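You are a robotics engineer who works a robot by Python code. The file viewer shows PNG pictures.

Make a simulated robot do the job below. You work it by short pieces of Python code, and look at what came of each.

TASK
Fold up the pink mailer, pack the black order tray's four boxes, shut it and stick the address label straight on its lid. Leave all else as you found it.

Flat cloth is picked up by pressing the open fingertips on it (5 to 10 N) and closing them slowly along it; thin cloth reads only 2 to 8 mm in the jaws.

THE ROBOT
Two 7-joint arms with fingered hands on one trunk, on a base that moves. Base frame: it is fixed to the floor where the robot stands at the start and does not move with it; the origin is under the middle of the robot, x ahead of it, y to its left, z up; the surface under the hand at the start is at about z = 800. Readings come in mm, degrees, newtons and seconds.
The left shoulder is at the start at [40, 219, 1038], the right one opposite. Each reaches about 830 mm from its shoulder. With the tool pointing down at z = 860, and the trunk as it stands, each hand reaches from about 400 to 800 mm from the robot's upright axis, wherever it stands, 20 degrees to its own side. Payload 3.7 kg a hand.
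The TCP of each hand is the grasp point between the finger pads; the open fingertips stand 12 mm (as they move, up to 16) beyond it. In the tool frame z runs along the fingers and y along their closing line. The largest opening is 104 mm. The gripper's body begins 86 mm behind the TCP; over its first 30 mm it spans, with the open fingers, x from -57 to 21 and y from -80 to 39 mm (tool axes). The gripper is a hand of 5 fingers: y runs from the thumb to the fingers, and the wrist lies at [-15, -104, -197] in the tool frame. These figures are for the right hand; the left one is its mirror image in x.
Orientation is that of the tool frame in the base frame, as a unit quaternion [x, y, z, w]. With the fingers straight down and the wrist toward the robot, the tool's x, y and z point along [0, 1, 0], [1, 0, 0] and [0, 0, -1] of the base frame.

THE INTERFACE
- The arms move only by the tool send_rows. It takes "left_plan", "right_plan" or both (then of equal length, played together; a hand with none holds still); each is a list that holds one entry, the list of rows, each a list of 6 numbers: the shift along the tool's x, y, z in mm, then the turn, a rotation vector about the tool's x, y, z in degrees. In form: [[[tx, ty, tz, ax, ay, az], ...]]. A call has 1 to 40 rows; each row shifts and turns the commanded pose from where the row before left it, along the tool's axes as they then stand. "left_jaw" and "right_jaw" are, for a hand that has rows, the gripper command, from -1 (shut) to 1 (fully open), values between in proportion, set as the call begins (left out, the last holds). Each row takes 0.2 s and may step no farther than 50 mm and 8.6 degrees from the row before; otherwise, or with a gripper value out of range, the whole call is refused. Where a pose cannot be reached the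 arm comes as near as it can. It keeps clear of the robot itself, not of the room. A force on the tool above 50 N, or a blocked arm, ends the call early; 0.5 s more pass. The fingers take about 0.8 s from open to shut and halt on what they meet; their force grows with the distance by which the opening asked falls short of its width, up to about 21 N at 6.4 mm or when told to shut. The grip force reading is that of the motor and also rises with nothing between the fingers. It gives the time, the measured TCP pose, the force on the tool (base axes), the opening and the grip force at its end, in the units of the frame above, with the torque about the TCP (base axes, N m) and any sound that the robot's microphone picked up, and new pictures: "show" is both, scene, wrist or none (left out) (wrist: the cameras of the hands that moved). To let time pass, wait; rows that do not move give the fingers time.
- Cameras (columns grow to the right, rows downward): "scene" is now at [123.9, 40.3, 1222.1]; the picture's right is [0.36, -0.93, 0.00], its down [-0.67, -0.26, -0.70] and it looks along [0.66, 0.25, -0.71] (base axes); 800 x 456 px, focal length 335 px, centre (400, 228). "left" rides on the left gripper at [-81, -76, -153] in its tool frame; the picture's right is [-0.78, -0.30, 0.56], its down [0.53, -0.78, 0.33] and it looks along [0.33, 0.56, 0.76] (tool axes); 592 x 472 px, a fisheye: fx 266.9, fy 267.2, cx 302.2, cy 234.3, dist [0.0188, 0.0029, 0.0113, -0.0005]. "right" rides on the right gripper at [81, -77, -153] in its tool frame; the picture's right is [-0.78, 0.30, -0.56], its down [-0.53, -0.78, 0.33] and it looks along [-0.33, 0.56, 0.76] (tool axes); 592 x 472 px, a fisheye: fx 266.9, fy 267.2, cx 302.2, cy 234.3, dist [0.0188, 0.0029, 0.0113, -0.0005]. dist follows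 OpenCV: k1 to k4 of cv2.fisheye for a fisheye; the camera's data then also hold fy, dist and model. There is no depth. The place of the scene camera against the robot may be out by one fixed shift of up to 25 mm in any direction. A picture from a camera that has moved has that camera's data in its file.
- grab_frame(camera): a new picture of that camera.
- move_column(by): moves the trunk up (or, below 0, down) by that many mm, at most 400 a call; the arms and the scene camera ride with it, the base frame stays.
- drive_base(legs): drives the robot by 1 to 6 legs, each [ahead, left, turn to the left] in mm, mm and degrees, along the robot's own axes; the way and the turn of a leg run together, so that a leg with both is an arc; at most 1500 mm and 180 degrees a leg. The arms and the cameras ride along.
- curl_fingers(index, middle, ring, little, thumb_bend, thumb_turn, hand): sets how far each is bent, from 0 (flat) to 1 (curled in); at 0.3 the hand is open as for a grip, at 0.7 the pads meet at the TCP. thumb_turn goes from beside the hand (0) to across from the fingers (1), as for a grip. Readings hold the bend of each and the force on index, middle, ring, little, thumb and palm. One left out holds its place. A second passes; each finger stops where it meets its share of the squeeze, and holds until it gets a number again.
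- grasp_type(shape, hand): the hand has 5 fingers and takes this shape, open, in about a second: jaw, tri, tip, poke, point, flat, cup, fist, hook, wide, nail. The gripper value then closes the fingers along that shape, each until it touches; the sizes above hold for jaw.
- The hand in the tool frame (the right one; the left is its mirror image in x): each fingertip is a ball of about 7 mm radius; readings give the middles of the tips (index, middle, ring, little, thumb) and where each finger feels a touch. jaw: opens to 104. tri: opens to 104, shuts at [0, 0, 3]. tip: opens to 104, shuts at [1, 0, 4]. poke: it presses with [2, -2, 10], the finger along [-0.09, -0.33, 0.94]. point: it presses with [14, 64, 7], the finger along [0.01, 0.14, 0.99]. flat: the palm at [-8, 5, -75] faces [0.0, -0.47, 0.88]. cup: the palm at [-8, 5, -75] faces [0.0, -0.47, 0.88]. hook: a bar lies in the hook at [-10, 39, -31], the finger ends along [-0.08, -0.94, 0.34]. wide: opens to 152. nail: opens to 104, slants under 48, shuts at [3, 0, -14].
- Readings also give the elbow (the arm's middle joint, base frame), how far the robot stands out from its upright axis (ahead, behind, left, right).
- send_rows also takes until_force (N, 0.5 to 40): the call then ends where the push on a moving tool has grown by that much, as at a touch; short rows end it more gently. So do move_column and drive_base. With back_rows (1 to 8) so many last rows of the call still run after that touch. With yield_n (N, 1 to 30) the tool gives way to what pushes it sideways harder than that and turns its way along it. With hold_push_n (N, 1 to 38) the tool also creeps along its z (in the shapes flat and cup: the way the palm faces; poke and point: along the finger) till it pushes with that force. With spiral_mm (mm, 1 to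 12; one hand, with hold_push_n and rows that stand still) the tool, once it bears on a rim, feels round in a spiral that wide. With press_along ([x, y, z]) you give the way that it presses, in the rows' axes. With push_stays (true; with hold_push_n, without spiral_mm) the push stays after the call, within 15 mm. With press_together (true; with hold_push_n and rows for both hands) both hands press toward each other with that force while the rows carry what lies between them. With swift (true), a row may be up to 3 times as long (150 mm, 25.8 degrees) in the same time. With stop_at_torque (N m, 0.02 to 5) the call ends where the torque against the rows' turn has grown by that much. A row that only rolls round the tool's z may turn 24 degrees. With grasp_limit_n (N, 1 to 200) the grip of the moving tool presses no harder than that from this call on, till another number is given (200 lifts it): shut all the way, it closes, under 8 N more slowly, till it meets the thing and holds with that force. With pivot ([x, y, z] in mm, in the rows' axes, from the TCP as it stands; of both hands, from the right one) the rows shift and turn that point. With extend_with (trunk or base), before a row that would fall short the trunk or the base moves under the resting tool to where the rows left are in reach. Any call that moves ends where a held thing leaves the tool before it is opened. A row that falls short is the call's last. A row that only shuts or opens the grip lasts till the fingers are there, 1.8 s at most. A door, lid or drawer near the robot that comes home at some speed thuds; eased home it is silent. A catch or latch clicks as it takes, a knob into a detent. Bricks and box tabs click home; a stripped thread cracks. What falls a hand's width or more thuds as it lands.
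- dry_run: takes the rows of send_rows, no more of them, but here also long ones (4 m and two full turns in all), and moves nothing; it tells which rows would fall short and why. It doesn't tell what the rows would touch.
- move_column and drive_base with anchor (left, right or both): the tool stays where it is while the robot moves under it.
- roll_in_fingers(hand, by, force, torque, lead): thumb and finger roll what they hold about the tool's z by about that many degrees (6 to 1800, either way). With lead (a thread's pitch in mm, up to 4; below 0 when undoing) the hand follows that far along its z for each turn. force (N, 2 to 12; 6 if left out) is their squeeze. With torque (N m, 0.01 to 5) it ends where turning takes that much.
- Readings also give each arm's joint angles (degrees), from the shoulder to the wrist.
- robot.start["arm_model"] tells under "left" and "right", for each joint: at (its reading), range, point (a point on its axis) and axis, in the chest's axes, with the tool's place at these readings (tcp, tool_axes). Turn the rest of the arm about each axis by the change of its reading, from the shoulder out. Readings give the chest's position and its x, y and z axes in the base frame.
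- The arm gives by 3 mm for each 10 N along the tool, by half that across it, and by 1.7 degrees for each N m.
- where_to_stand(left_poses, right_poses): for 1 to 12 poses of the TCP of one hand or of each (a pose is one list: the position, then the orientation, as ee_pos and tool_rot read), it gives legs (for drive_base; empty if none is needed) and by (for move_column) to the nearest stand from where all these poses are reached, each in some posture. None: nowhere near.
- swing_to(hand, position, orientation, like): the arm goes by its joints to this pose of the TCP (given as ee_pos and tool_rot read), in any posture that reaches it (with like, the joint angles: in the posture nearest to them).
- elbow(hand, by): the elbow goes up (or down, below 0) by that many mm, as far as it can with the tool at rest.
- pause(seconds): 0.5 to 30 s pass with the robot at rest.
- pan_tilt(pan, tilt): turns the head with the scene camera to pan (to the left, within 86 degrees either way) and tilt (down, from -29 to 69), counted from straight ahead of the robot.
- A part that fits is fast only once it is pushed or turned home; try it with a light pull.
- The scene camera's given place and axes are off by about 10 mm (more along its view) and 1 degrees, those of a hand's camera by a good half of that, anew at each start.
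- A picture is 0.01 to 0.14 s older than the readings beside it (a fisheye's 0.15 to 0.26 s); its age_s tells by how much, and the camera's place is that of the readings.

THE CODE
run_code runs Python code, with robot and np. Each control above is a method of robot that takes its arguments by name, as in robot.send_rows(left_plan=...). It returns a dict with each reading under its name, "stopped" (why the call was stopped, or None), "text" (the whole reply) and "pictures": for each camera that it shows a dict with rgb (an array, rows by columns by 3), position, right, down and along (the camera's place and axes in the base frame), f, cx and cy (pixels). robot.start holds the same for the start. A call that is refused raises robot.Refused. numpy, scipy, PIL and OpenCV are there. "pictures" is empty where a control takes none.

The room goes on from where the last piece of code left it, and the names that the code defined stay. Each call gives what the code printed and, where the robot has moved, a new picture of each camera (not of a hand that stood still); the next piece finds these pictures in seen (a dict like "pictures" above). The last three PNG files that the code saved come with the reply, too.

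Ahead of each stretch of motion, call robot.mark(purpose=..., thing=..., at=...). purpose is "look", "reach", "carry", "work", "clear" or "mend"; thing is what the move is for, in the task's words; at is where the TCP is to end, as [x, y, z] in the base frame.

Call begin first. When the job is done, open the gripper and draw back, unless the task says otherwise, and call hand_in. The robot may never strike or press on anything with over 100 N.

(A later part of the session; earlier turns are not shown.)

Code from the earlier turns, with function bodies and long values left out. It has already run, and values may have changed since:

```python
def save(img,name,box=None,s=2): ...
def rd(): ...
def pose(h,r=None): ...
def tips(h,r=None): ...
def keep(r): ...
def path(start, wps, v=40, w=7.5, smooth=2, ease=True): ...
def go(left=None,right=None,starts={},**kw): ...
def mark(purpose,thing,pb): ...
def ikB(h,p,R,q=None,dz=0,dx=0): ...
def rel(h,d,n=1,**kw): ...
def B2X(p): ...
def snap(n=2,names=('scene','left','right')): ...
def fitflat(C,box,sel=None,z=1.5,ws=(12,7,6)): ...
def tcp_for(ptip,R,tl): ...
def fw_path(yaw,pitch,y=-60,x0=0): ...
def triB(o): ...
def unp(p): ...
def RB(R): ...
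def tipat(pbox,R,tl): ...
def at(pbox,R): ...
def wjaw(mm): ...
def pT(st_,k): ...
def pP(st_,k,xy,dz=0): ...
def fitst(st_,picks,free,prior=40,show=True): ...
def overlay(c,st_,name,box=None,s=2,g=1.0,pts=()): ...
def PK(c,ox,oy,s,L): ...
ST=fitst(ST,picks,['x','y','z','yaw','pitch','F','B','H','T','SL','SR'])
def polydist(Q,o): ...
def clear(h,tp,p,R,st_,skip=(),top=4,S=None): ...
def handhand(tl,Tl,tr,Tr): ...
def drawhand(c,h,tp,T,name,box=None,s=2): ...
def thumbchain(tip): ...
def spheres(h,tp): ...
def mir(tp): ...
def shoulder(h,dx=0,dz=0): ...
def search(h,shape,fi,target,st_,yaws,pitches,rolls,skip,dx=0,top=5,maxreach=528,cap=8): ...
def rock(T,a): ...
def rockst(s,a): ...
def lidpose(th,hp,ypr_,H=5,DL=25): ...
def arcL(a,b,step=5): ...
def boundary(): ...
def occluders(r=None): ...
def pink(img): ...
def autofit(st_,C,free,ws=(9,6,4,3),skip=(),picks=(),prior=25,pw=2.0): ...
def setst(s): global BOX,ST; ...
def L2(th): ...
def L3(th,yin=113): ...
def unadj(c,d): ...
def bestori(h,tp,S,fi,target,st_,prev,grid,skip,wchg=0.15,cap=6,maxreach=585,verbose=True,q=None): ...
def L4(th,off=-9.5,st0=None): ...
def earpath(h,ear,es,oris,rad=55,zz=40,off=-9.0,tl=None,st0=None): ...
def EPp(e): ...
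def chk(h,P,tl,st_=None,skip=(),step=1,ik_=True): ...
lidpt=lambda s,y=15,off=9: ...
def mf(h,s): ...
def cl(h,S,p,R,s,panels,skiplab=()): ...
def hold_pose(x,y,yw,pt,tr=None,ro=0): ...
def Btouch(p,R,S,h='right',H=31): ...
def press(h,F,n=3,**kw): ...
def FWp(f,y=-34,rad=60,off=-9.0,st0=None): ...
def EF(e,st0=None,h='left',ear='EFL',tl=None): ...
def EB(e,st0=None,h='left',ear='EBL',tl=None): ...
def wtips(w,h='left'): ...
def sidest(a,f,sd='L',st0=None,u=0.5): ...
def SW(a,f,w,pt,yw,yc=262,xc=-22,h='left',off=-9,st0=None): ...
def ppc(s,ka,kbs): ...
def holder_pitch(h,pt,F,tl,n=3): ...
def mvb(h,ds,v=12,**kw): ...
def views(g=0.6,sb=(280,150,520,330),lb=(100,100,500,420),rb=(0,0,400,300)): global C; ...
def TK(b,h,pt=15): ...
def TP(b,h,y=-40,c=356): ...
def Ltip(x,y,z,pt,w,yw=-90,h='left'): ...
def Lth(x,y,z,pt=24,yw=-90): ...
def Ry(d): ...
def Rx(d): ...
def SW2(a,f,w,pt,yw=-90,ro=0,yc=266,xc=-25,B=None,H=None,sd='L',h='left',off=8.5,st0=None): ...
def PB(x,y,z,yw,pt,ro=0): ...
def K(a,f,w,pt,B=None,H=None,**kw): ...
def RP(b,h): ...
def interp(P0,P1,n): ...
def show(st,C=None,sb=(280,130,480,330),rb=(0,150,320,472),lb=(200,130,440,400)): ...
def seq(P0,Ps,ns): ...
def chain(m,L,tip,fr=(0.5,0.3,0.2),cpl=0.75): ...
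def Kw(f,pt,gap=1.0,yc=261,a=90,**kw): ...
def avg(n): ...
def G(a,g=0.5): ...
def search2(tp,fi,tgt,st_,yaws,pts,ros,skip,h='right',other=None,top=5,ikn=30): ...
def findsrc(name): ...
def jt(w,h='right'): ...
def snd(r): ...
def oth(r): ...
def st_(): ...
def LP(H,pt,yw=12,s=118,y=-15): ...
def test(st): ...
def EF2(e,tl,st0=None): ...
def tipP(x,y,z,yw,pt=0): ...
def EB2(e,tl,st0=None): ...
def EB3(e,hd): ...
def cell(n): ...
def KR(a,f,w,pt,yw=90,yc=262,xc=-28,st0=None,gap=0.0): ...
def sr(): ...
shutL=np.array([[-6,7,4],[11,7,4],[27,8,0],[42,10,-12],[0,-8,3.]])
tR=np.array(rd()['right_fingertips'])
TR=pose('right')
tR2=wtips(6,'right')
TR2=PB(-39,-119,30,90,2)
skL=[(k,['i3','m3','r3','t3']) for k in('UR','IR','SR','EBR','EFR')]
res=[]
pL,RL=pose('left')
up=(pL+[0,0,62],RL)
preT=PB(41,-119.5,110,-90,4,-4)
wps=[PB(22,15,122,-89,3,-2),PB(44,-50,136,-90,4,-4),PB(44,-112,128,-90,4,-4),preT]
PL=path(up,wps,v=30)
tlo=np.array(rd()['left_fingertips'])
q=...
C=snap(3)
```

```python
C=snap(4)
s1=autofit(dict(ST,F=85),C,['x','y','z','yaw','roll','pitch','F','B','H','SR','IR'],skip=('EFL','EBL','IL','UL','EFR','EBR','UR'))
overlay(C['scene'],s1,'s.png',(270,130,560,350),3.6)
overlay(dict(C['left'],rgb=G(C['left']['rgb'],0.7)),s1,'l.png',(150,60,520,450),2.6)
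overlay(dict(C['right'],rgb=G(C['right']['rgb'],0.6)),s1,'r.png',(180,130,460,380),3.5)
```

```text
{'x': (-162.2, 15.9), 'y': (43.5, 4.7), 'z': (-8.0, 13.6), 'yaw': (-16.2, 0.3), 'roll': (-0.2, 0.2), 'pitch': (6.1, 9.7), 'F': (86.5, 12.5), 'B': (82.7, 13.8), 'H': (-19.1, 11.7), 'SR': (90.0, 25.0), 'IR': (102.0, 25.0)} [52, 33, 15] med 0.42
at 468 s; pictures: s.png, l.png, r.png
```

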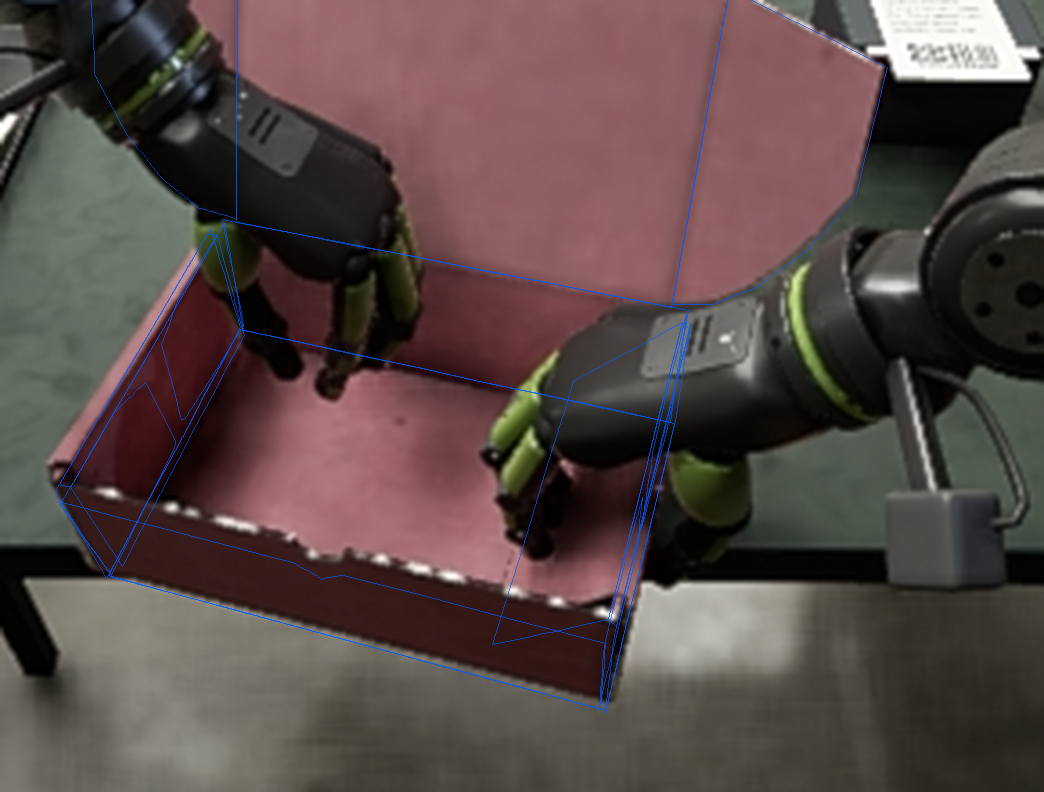

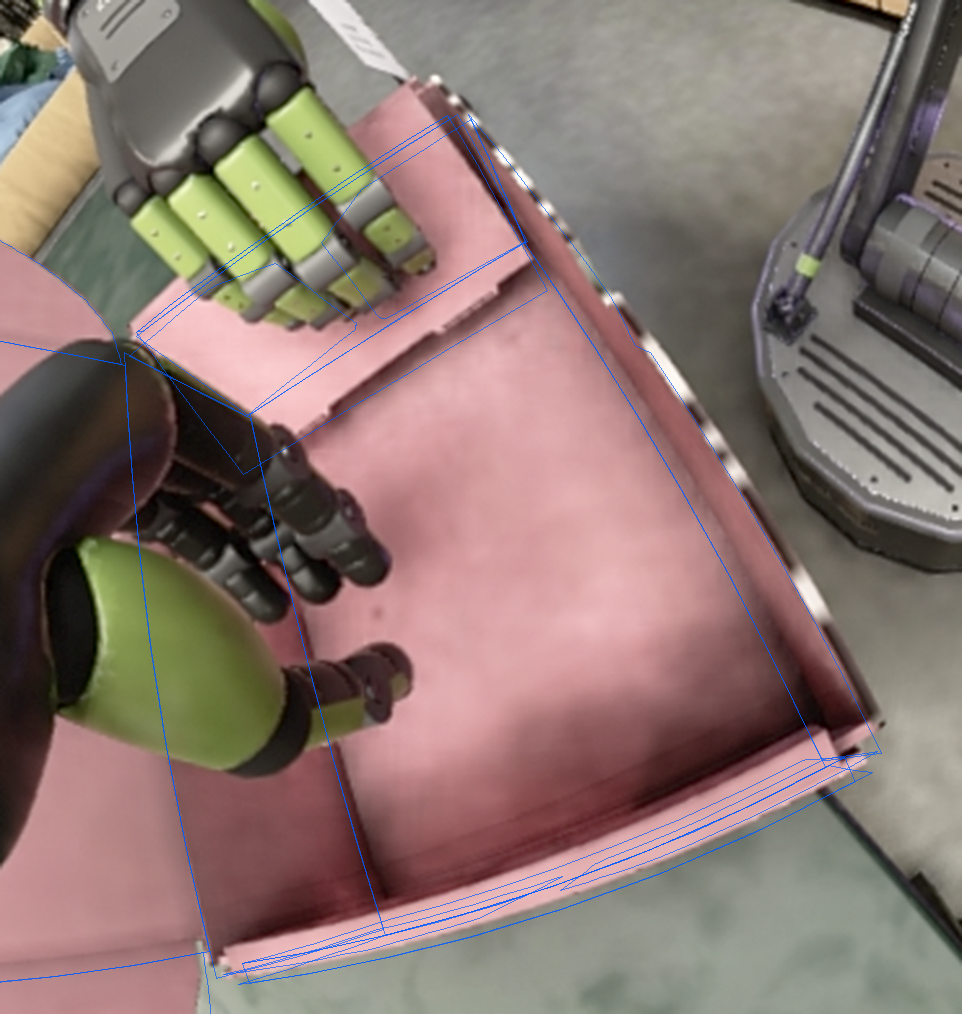

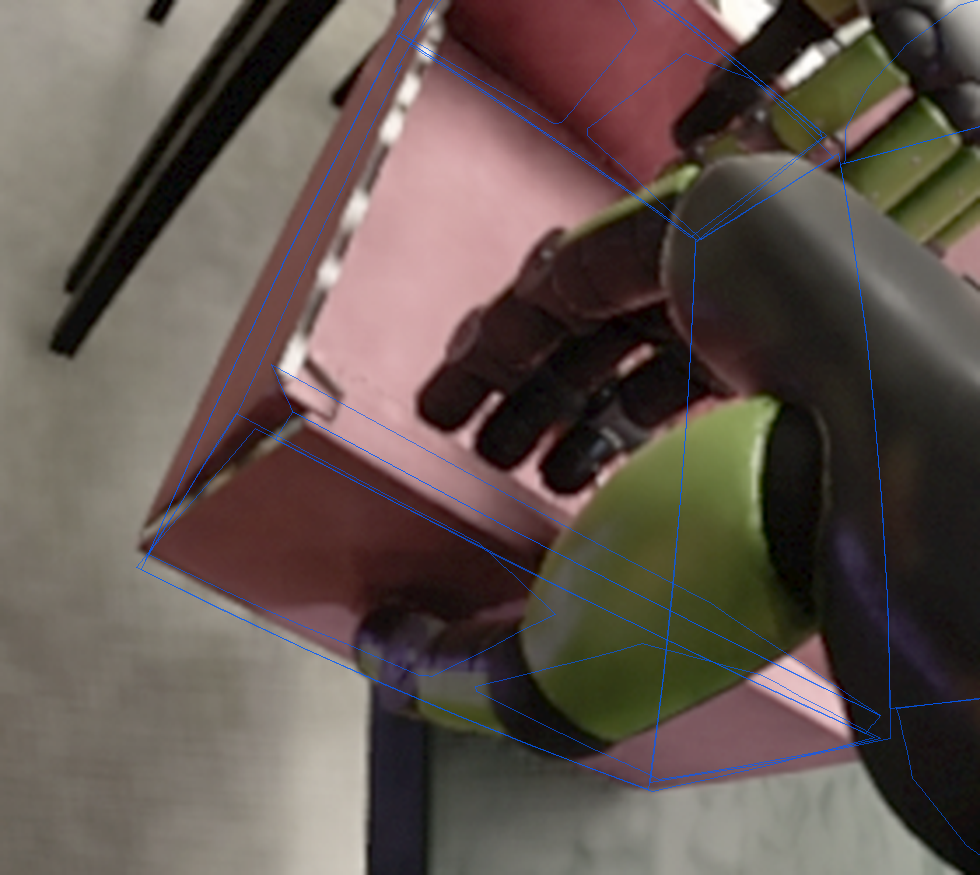

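```python
pk=PK(C['scene'],270,130,3.6,[('F',(-80,-121),(608,703)),('F',(-158.8,-121),(617,617)),('F',(-158.8,121),(54,480)),('DR',(284.5,-182.8),(882,66)),('F',(-80,121),(100,570))])
pk+=PK(C['left'],150,60,2.6,[('F',(-158.8,-121),(435,78)),('F',(-158.8,121),(885,722)),('B',(159.3,121),(200,945)),('IR',(-74.5,-286.4),(533,262)),('SL',(-81.3,203.3),(872,762)),('SL',(81.3,203.3),(232,975))])
pk+=PK(C['right'],180,130,3.5,[('F',(-80,-121),(140,545)),('SR',(81.3,-123.5),(650,787)),('F',(-158.8,-121),(287,370)),('SR',(-81.3,-203.3),(307,412))])
s2=fitst(dict(ST,F=85),pk,['x','y','z','yaw','roll','pitch','F','B','H','SR','IR'])
overlay(C['scene'],s2,'s.png',(270,130,560,350),3.6)
overlay(dict(C['left'],rgb=G(C['left']['rgb'],0.7)),s2,'l.png',(150,60,520,450),2.6)
overlay(dict(C['right'],rgb=G(C['right']['rgb'],0.6)),s2,'r.png',(180,130,460,380),3.5)
print(B2X(pP(s2,'UR',(45,-209))),B2X(pP(ST,'UR',(45,-209))))
```

```text
{'x': -169.5, 'y': 41.5, 'z': 1.6, 'yaw': -15.9, 'roll': -0.7, 'pitch': 0.8, 'F': 85.9, 'B': 78.3, 'H': -0.1, 'SR': 89.2, 'IR': 96.0} res [ 0.7  0.8  0.6  3.1  2.   1.9  5.8 10.1  3.8  0.3  0.6  0.6  2.7  3.   0.5]
[  42.4 -121.    88.2] [  45.  -120.    86.3]
at 468 s; pictures: s.png, l.png, r.png
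```

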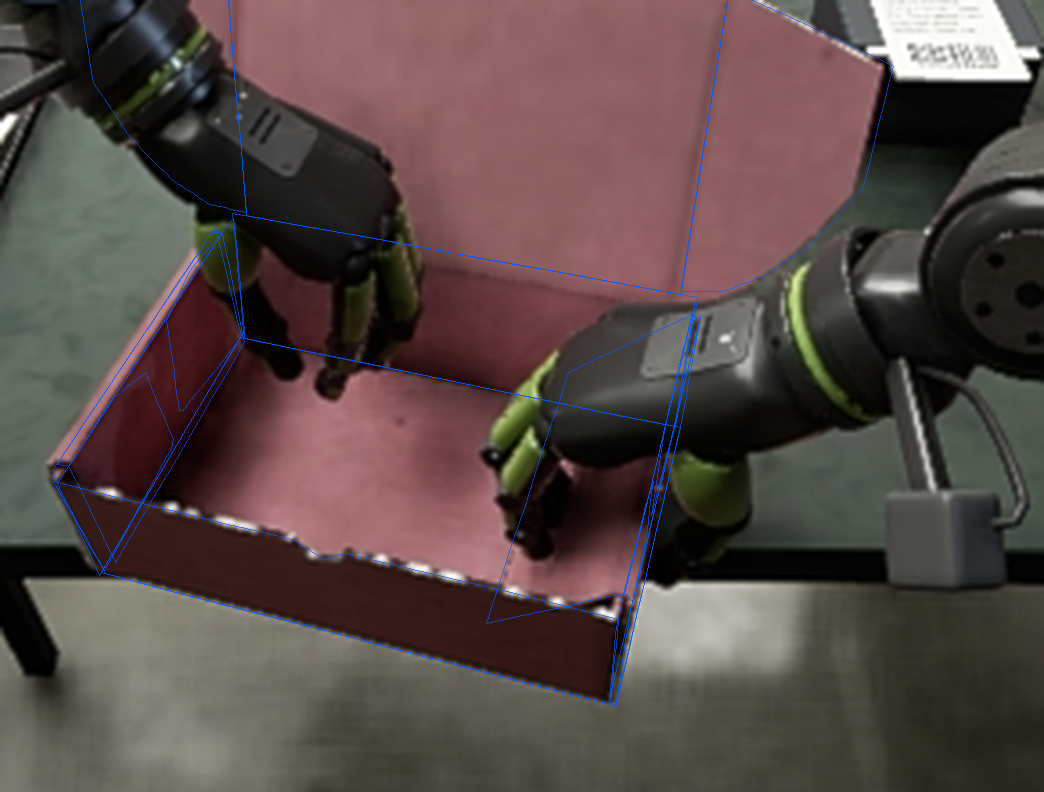

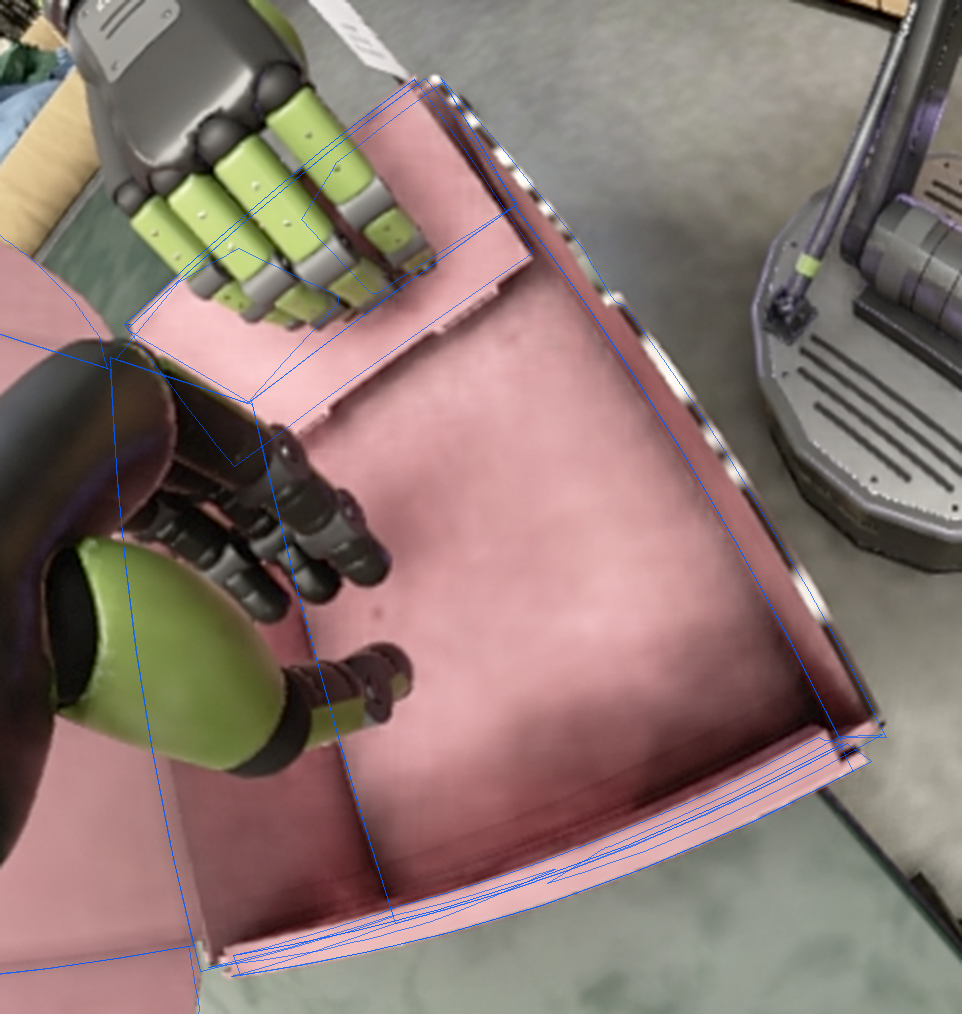

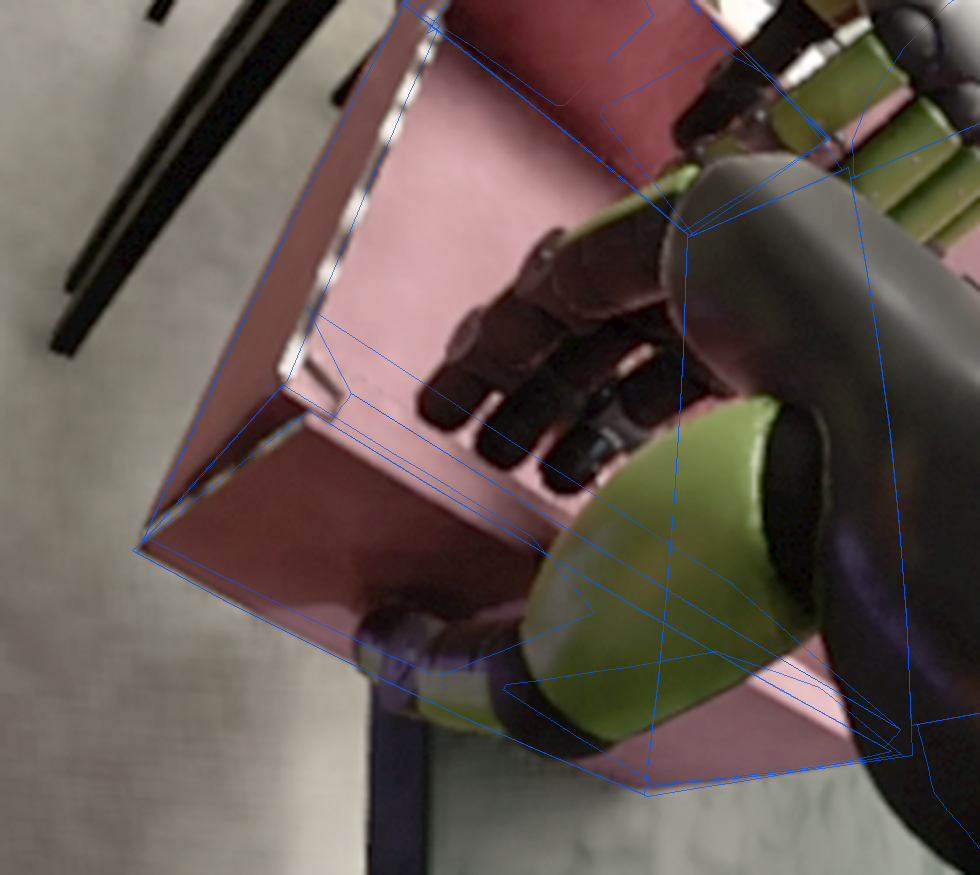

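```python
setst(dict(ST,x=-168.5,y=42,yaw=-16.1,F=86))
mark('work','roll the right inner wall over',pose('right')[0])
r=keep(robot.curl_fingers(hand='right',index=0.60,middle=0.60,ring=0.60,little=0.55,thumb_bend=0.57)); sr()
preT=PB(42,-119.5,110,-90,4,-4)
wps=[PB(22,15,122,-89,3,-2),PB(45,-50,136,-90,4,-4),PB(46,-112,128,-90,4,-4),preT]
mark('reach','top of the right side wall',preT[0])
r=go(left=path(pose('left'),wps,v=30),left_jaw=-1)
sr(); print(B2X(pose('left')[0]),[B2X(t).round(1).tolist() for t in tips('left')],rd()['left_fingertips'])
C=snap(3)
overlay(C['scene'],ST,'s.png',(300,130,560,350),4)
overlay(dict(C['left'],rgb=G(C['left']['rgb'],0.7)),ST,'l.png',(170,150,420,370),4)
overlay(dict(C['right'],rgb=G(C['right']['rgb'],0.6)),ST,'r.png',(180,130,460,380),3.5)
```

```text
None [] w 29.1 FR [-0.2  0.7  0.6] [1.6, 1.0, 0.0, 0.0, 2.9, 0.1] [[-43.9, -85.0, 44.9], [-26.6, -86.1, 45.8], [-38.9, -128.0, 44.1]] [0.58, 0.59, 0.6, 0.55, 0.57, 1.0] FL [ 0.2  0.4 -0.6] [0.0, 0.0, 0.0, 0.1, 0.1, 0.0]
None [] w 28.5 FR [-0.5  0.3 -0.5] [1.4, 1.0, 0.1, 0.0, 3.0, 0.0] [[-43.6, -86.6, 45.5], [-26.3, -87.7, 46.4], [-38.6, -129.6, 44.7]] [0.58, 0.59, 0.6, 0.55, 0.57, 1.0] FL [-0.   0.5 -0.6] [0.0, 0.0, 0.1, 0.1, 0.0, 0.1]
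[  42.7 -120.4  111.3] [[37.6, -123.7, 107.9], [54.6, -122.9, 107.9], [71.2, -123.3, 110.0], [86.5, -124.2, 120.9], [45.3, -119.2, 110.7]] [[-4.8, 3.0, 3.9], [12.1, 2.4, 2.7], [28.5, 3.1, -0.5], [43.0, 4.9, -12.3], [2.7, -1.2, 0.3]]
at 473 s; pictures: scene, right, left, s.png, l.png, r.png
```

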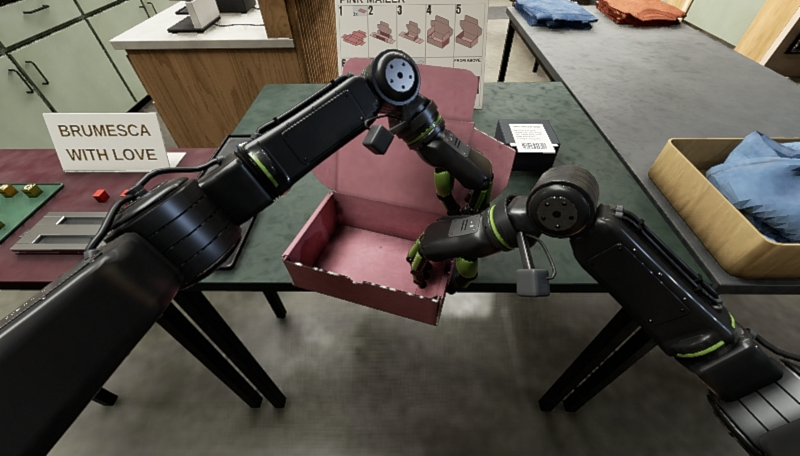

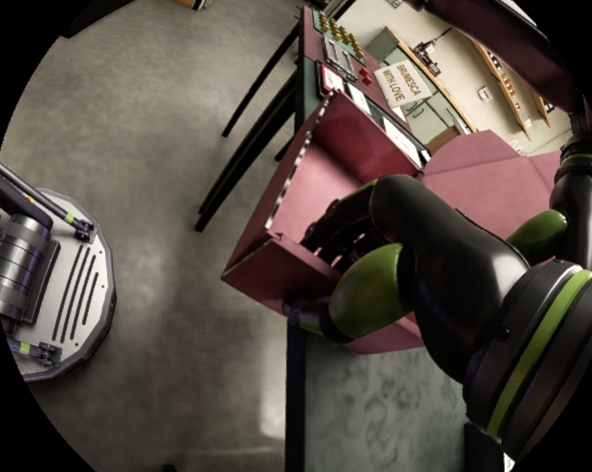

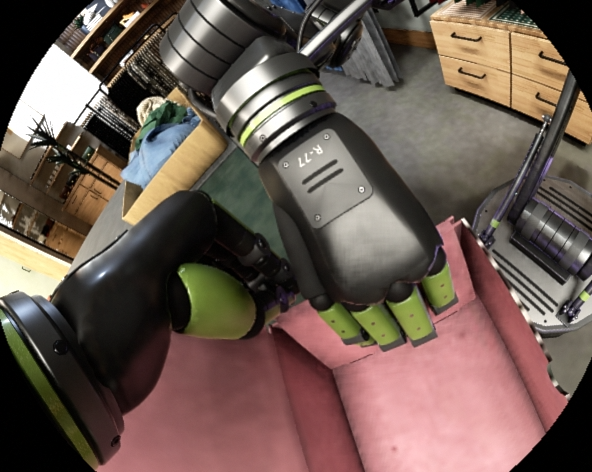

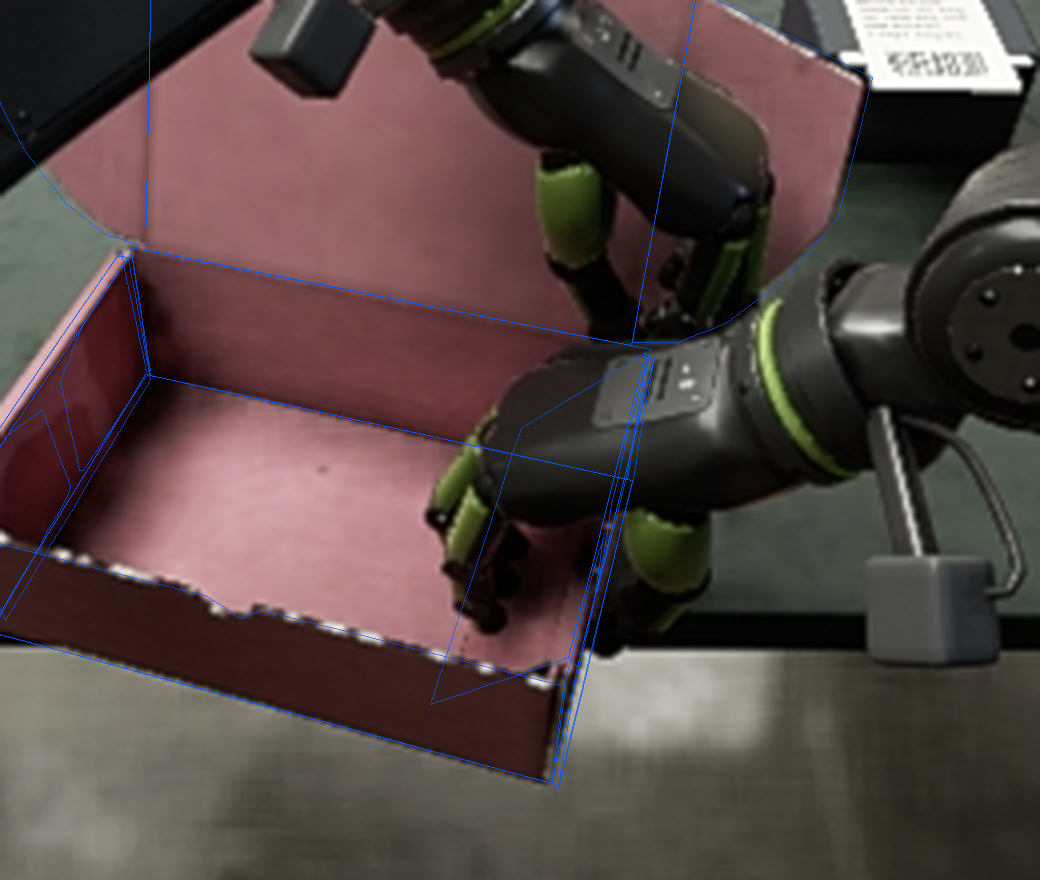

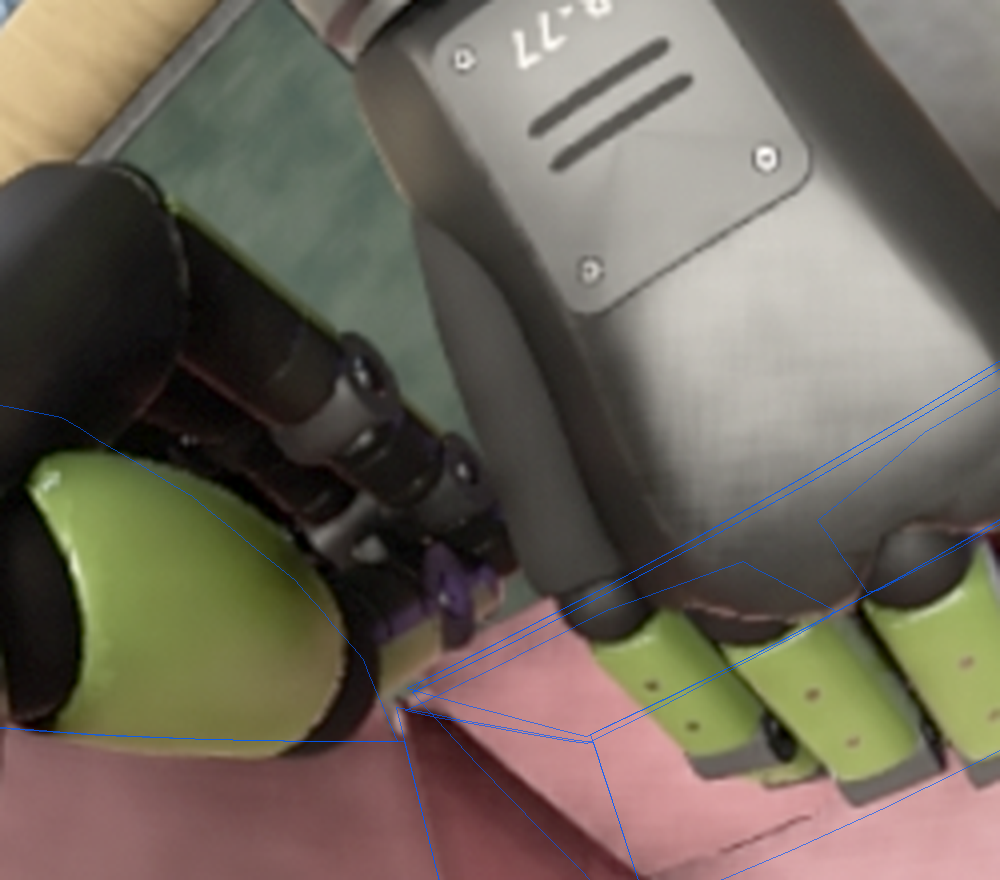

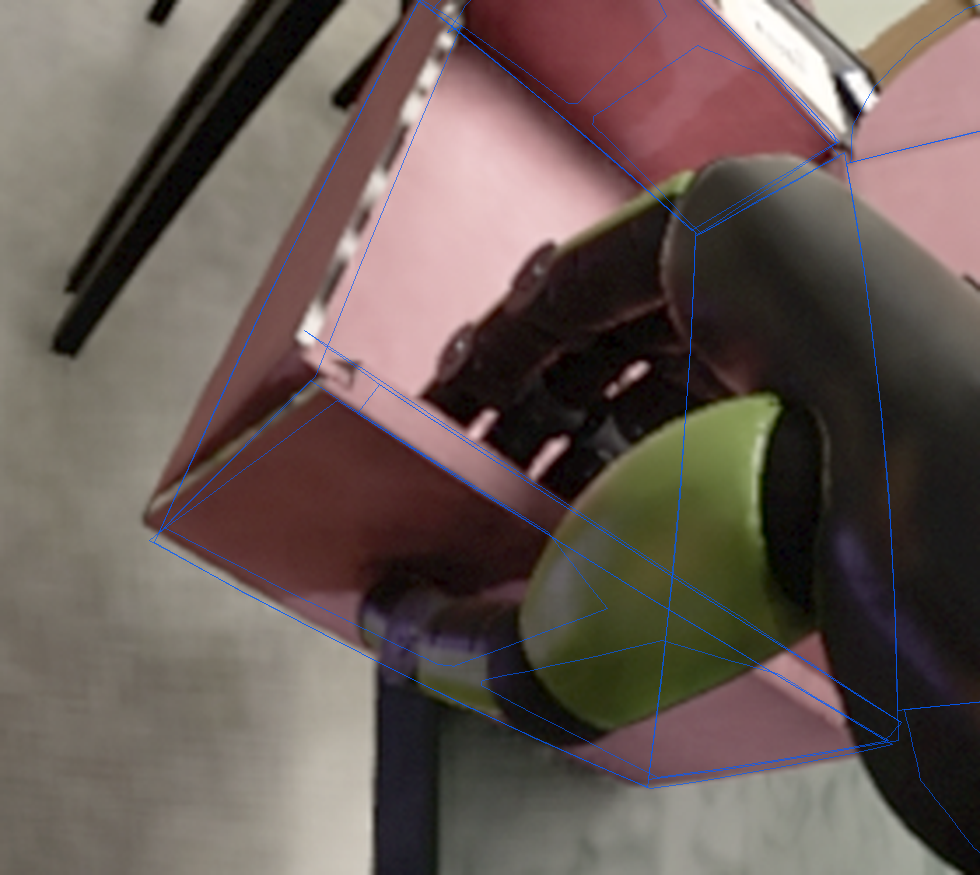

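```python
T1=PB(42,-118.3,104,-90,3,-3)
mark('work','press the top of the right side wall down',PB(42,-118,94,-90,3,-3)[0])
r=go(left=interp(pose('left'),T1,2),left_jaw=wjaw(3))
print(rd()['left_fingertips'],rd()['left_grip_width'])
r=rel('left',[0,0,-16],n=5,until_force=5)
def sl():
    r=rd(); p,R=pose('left'); print('L',B2X(p).round(1),'w',r['left_grip_width'],[B2X(t).round(1).tolist() for t in tips('left')[[0,1,2,4]]],[None if t is None else B2X(p+R@np.array(t)).round(1).tolist() for t in r['left_touch']])
sr(); sl()
C=snap(3)
overlay(dict(C['left'],rgb=G(C['left']['rgb'],0.6)),None,'l.png',(220,230,370,380),6)
```

```text
[[-5.8, 8.5, 4.0], [10.4, 8.3, 4.0], [28.1, 8.7, 0.7], [42.8, 11.1, -12.0], [1.5, -8.6, 3.5]] 2.5
stopped in row 5 (left hand): the force on the tool changed by as much as was asked; the commanded pose now lies on the row's line, as far along as the tool got ["stopped in row 5 (left hand): the force on the tool changed by as much as was asked; the commanded pose now lies on the row's line, as far along as the tool got"] w 28.3 FR [ 1.4 -0.4  0.6] [1.4, 1.1, 0.0, 0.1, 2.8, 0.1] [[-43.6, -86.5, 45.6], [-26.3, -87.6, 46.5], [-38.6, -129.5, 44.8]] [0.58, 0.59, 0.6, 0.55, 0.57, 1.0] FL [-0.8  0.2 -0.1] [0.1, 0.0, 0.1, 0.7, 0.0, 0.1]
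L [  42.2 -117.5   90.7] w 2.3 [[36.1, -126.2, 87.5], [51.9, -127.7, 86.9], [70.2, -126.4, 88.9], [42.4, -108.1, 87.0]] [None, None, None, [90.4, -131.8, 100.5], None]
at 475 s; pictures: scene, left, l.png
```

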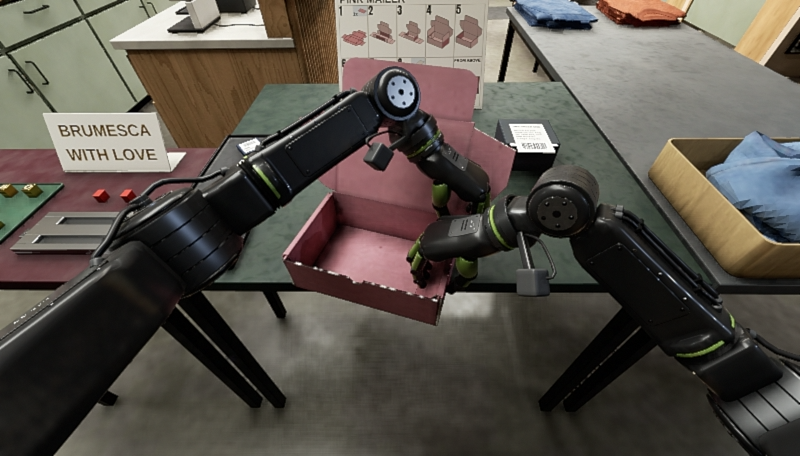

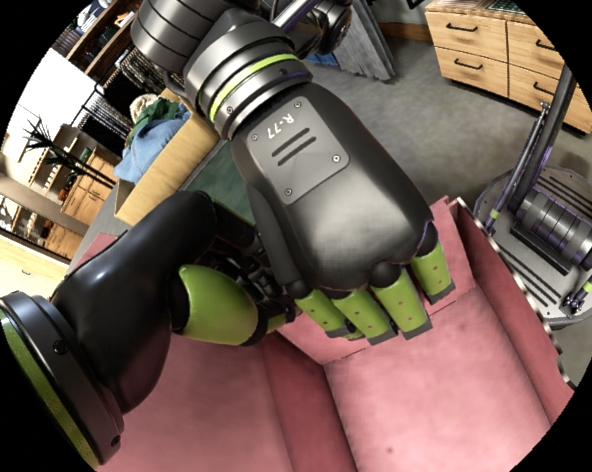

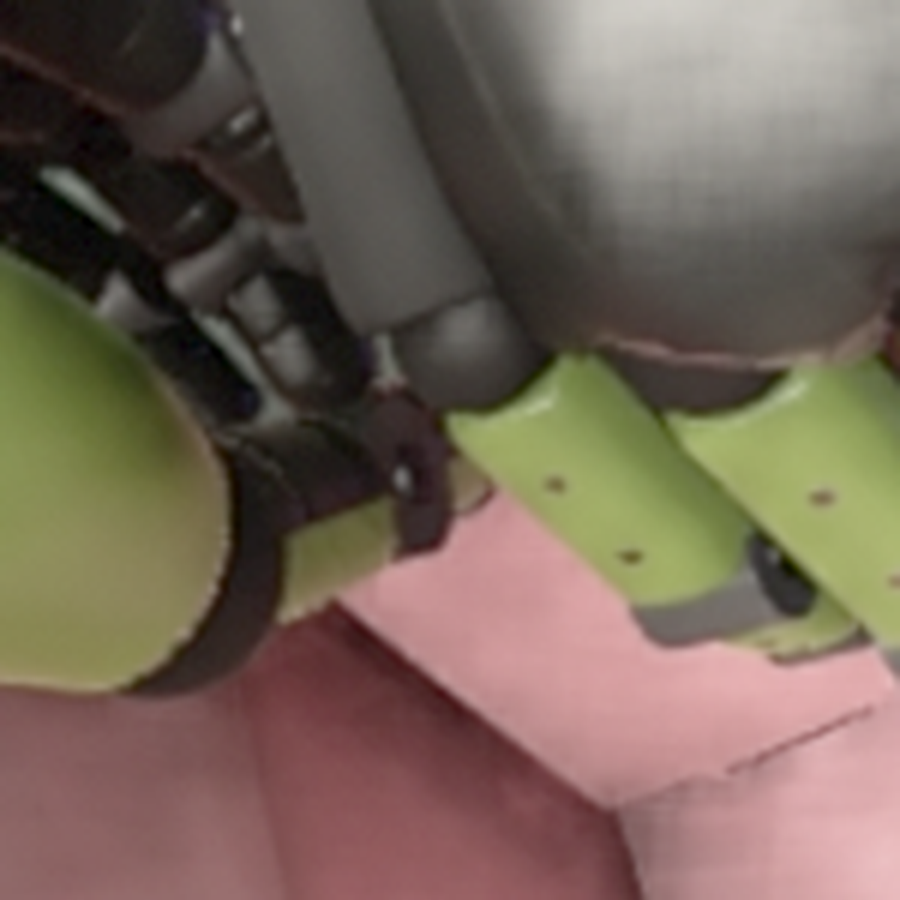

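```python
r=rel('left',[0,0,10],n=2)
r=keep(robot.send_rows(left_plan=[[[0.]*6]*2],left_jaw=-1,grasp_limit_n=200)); sl()
r=press('left',14,n=4); sr(); sl()
C=snap(3)
overlay(dict(C['left'],rgb=G(C['left']['rgb'],0.6)),None,'l.png',(220,180,480,380),4)
save(G(C['right']['rgb'],0.6),'r.png',(215,200,315,300),9)
```

```text
Traceback (most recent call last):
  File "code228", line 2, in <module>
    r=keep(robot.send_rows(left_plan=[[[0.]*6]*2],left_jaw=-1,grasp_limit_n=200)); sl()
                                                                                   ~~^^
  File "code227", line 7, in sl
    r=rd(); p,R=pose('left'); print('L',B2X(p).round(1),'w',r['left_grip_width'],[B2X(t).round(1).tolist() for t in tips('left')[[0,1,2,4]]],[None if t is None else B2X(p+R@np.array(t)).round(1).tolist() for t in r['left_touch']])
                                                                                                                                                                                                                     ~^^^^^^^^^^^^^^
KeyError: 'left_touch'
at 477 s; pictures: scene, left
```

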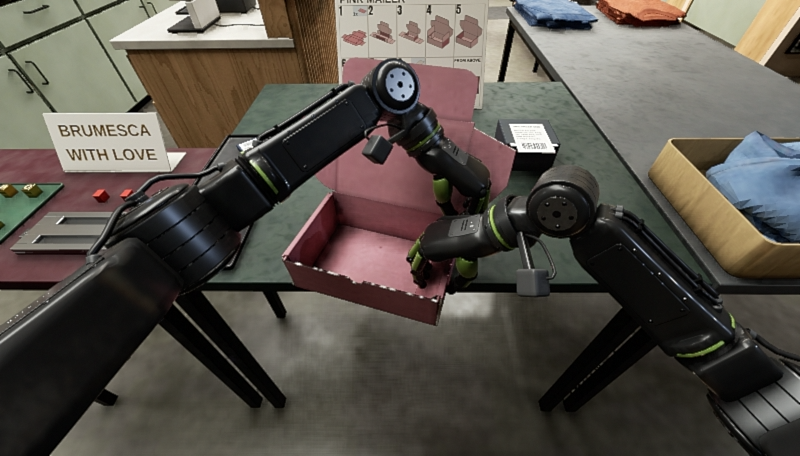

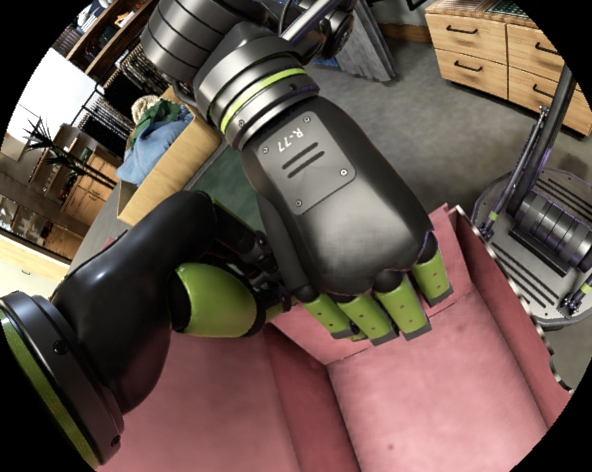

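```python
def sl(h='left'):
    r=rd(); p,R=pose(h); print(h[0].upper(),B2X(p).round(1),'w',r[h+'_grip_width'],[B2X(t).round(1).tolist() for t in tips(h)[[0,1,2,4]]],[None if t is None else B2X(p+R@np.array(t)).round(1).tolist() for t in r.get(h+'_touch',[])])
sl()
r=press('left',14,n=4); sr(); sl()
C=snap(3)
overlay(dict(C['left'],rgb=G(C['left']['rgb'],0.6)),None,'l.png',(220,180,480,380),4)
save(G(C['right']['rgb'],0.6),'r.png',(215,200,315,300),9)
```

```text
L [  41.4 -117.8  101.1] w 0.0 [[40.4, -124.5, 96.4], [52.2, -121.2, 97.0], [69.2, -121.7, 98.6], [43.6, -116.4, 99.0]] []
None [] w 27.5 FR [ 0.7 -0.3 -0.5] [1.2, 1.0, 0.0, 0.1, 2.1, 0.1] [[-44.5, -84.6, 45.9], [-27.2, -85.7, 46.8], [-39.8, -126.8, 45.5]] [0.58, 0.59, 0.6, 0.55, 0.58, 1.0] FL [-2.1 -2.4 11.3] [0.0, 0.0, 0.1, 1.0, 0.0, 0.0]
L [  39.7 -120.9   91.8] w 0.0 [[34.4, -120.4, 90.0], [50.0, -121.8, 89.8], [67.5, -124.9, 89.5], [41.4, -130.2, 95.7]] [None, None, None, [87.3, -130.2, 100.5], None]
at 479 s; pictures: scene, left, l.png, r.png
```

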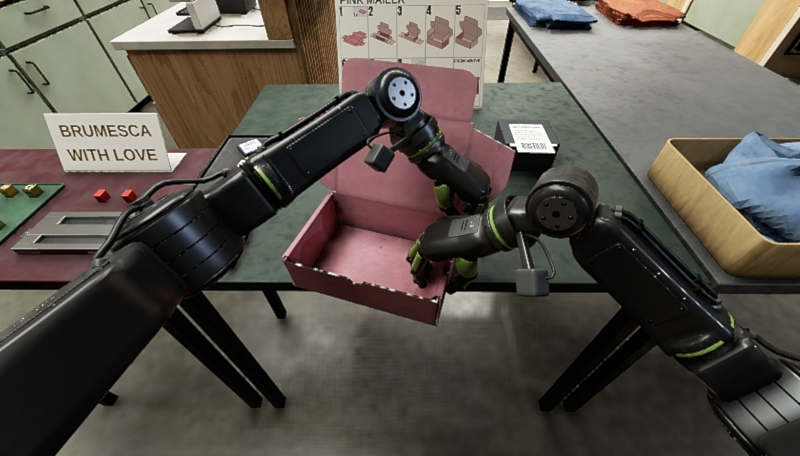

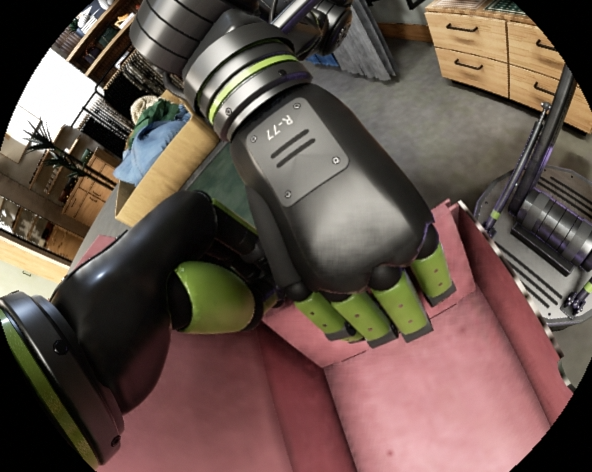

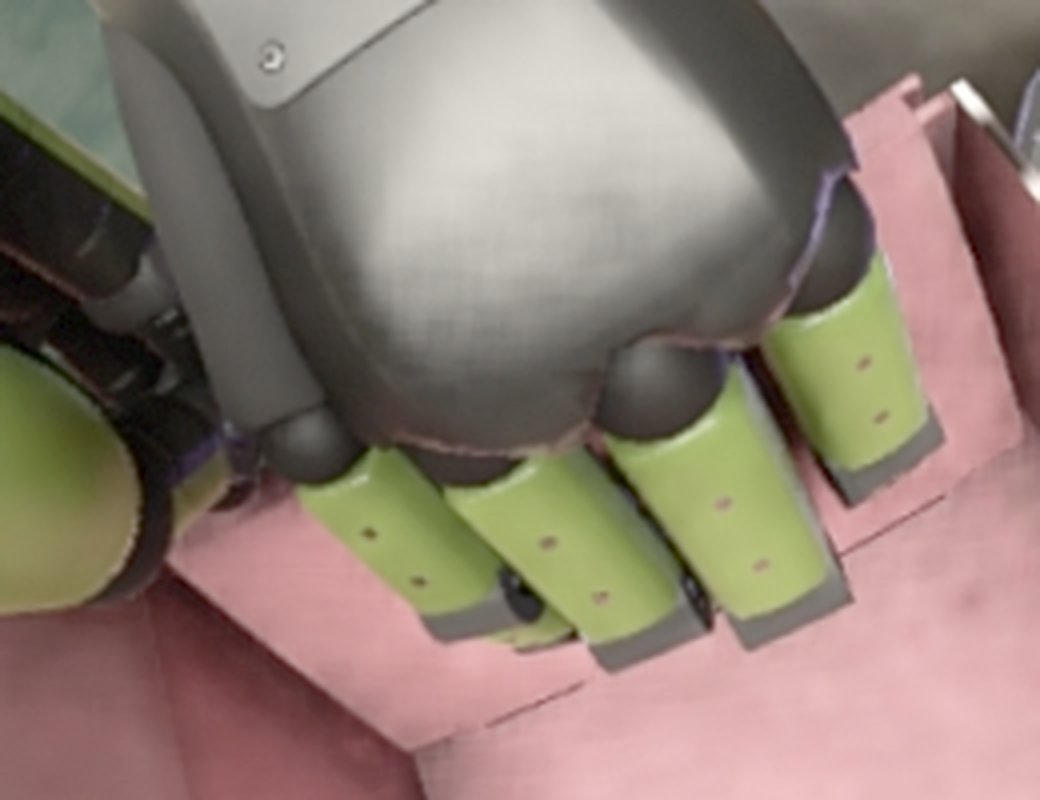

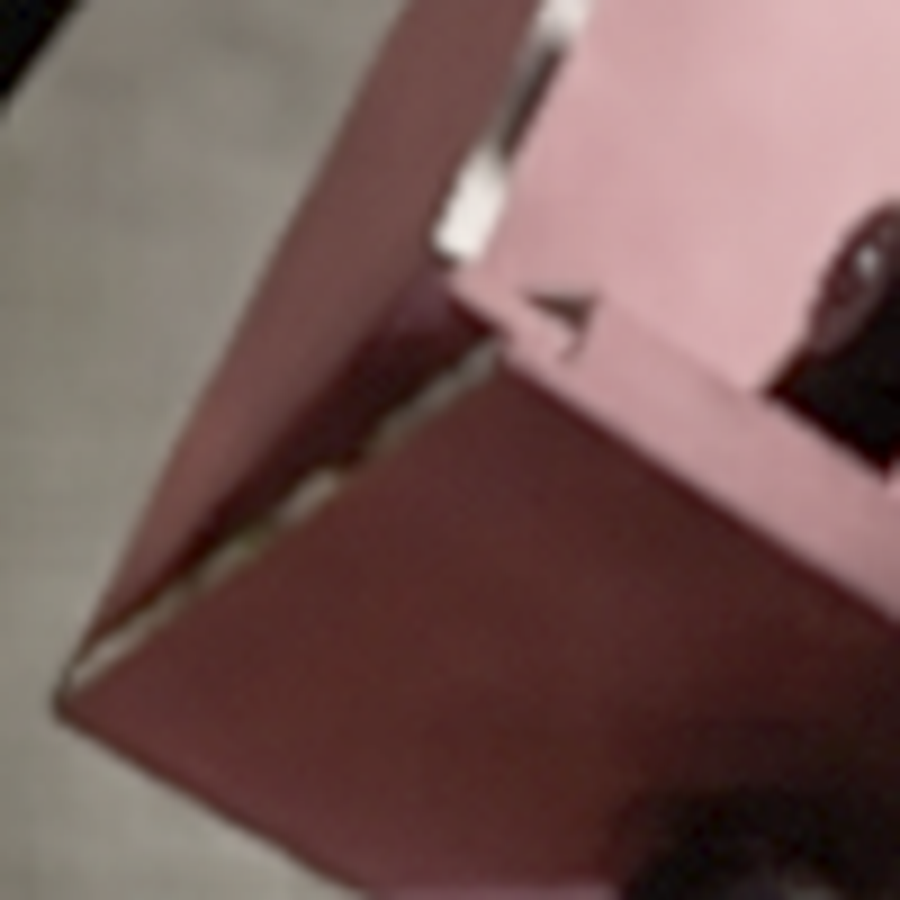

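```python
print(r['text'])
r=keep(robot.pause(seconds=0.5)); sr(); sl(); print({k:v for k,v in r.items() if 'mean' in k}, r['left_bend'], r['left_finger_force'])
C=snap(1)
save(G(C['scene']['rgb'],0.6),'s.png',(400,140,520,300),6)
```

```text
clock: 478.7
left_ee_pos: [318.7, 214.7, 891.4]
left_tool_rot: [0.977, -0.21, -0.031, 0.023]
left_wrist_force: [-2.9, -1.3, 11.3]
left_mean force: [-1.3, -0.79, 5.35]
left_still pressing with: 14
left_wrist_torque: [-0.04, -0.07, -0.05]
left_grip_width: 0.0
left_finger_force: 20.8
left_shape: wide
left_bend: [0.72, 0.72, 0.71, 0.71, 0.73, 1.0]
left_finger forces: [0.0, 0.0, 0.1, 1.0, 0.0, 0.0]
left_fingertips: [[-5.2, -0.6, 2.0], [10.4, 0.7, 1.5], [27.9, 3.7, 1.1], [42.3, 6.1, -12.2], [1.5, 9.5, -3.5]]
left_touch: [-, -, -, [47.1, 9.6, -10.6], -]
left_joint angles: [72.1, 2.5, -62.2, 58.1, 95.4, -82.0, -56.5]
left_elbow: [214.3, 537.9, 1029.6]
right_ee_pos: [253.4, 259.9, 848.5]
right_tool_rot: [0.207, 0.977, 0.045, 0.009]
right_wrist_force: [0.5, -0.5, -0.5]
right_mean force: [0.21, 0.33, -0.13]
right_wrist_torque: [-0.03, 0.01, 0.02]
right_grip_width: 27.5
right_finger_force: 1.8
right_shape: fingers
right_bend: [0.58, 0.59, 0.6, 0.55, 0.58, 1.0]
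right_finger forces: [1.2, 1.0, 0.0, 0.1, 2.1, 0.1]
right_fingertips: [[6.2, 21.1, 4.9], [-11.1, 20.1, 3.9], [-27.0, 20.9, -0.8], [-42.5, 28.3, -11.4], [1.5, -21.0, 1.5]]
right_touch: [[6.3, 15.4, 6.4], [-11.3, 14.3, 7.3], -, -, [0.8, -15.3, 3.3]]
right_joint angles: [38.6, 31.9, -39.1, 112.1, 68.5, -77.4, -20.2]
right_elbow: [14.0, -30.5, 913.3]
left joints allow a turn about the tool's z of: [30.0, -120.0]
trunk travel left (down, up): [-357.0, 115.0]
robot x, y, heading: [-159.2, 369.2, -7.3]
stands out: [610.0, 371.0, 293.0, 452.0]
chest position: [-158.5, 370.3, 1118.5]
chest axes: [[0.9912, -0.1324, -0.0007], [0.1324, 0.9912, 0.0009], [0.0005, -0.001, 1.0]]
head pan, tilt: [0.0, 46.1]
None [] w 27.4 FR [0.  0.7 0.4] [1.3, 1.1, 0.0, 0.1, 1.9, 0.0] [[-44.3, -84.4, 46.0], [-27.0, -85.5, 46.9], [-39.8, -126.1, 45.0]] [0.58, 0.59, 0.6, 0.55, 0.58, 1.0] FL [-2.1 -3.8 12.4] [0.1, 33.1, 1.6, 1.8, 0.1, 0.1]
L [  41.2 -120.8   91. ] w 0.0 [[34.9, -120.8, 88.3], [52.2, -120.2, 89.9], [68.6, -121.3, 88.9], [41.6, -129.9, 93.0]] [None, [49.1, -122.2, 88.9], [72.6, -120.6, 80.5], [89.8, -127.7, 100.7], None]
{'left_mean force': [-3.9, -1.19, 11.99], 'right_mean force': [0.57, 0.59, 0.16]} [0.72, 0.73, 0.71, 0.72, 0.72, 1.0] 9.5
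at 479 s; pictures: scene, s.png
```

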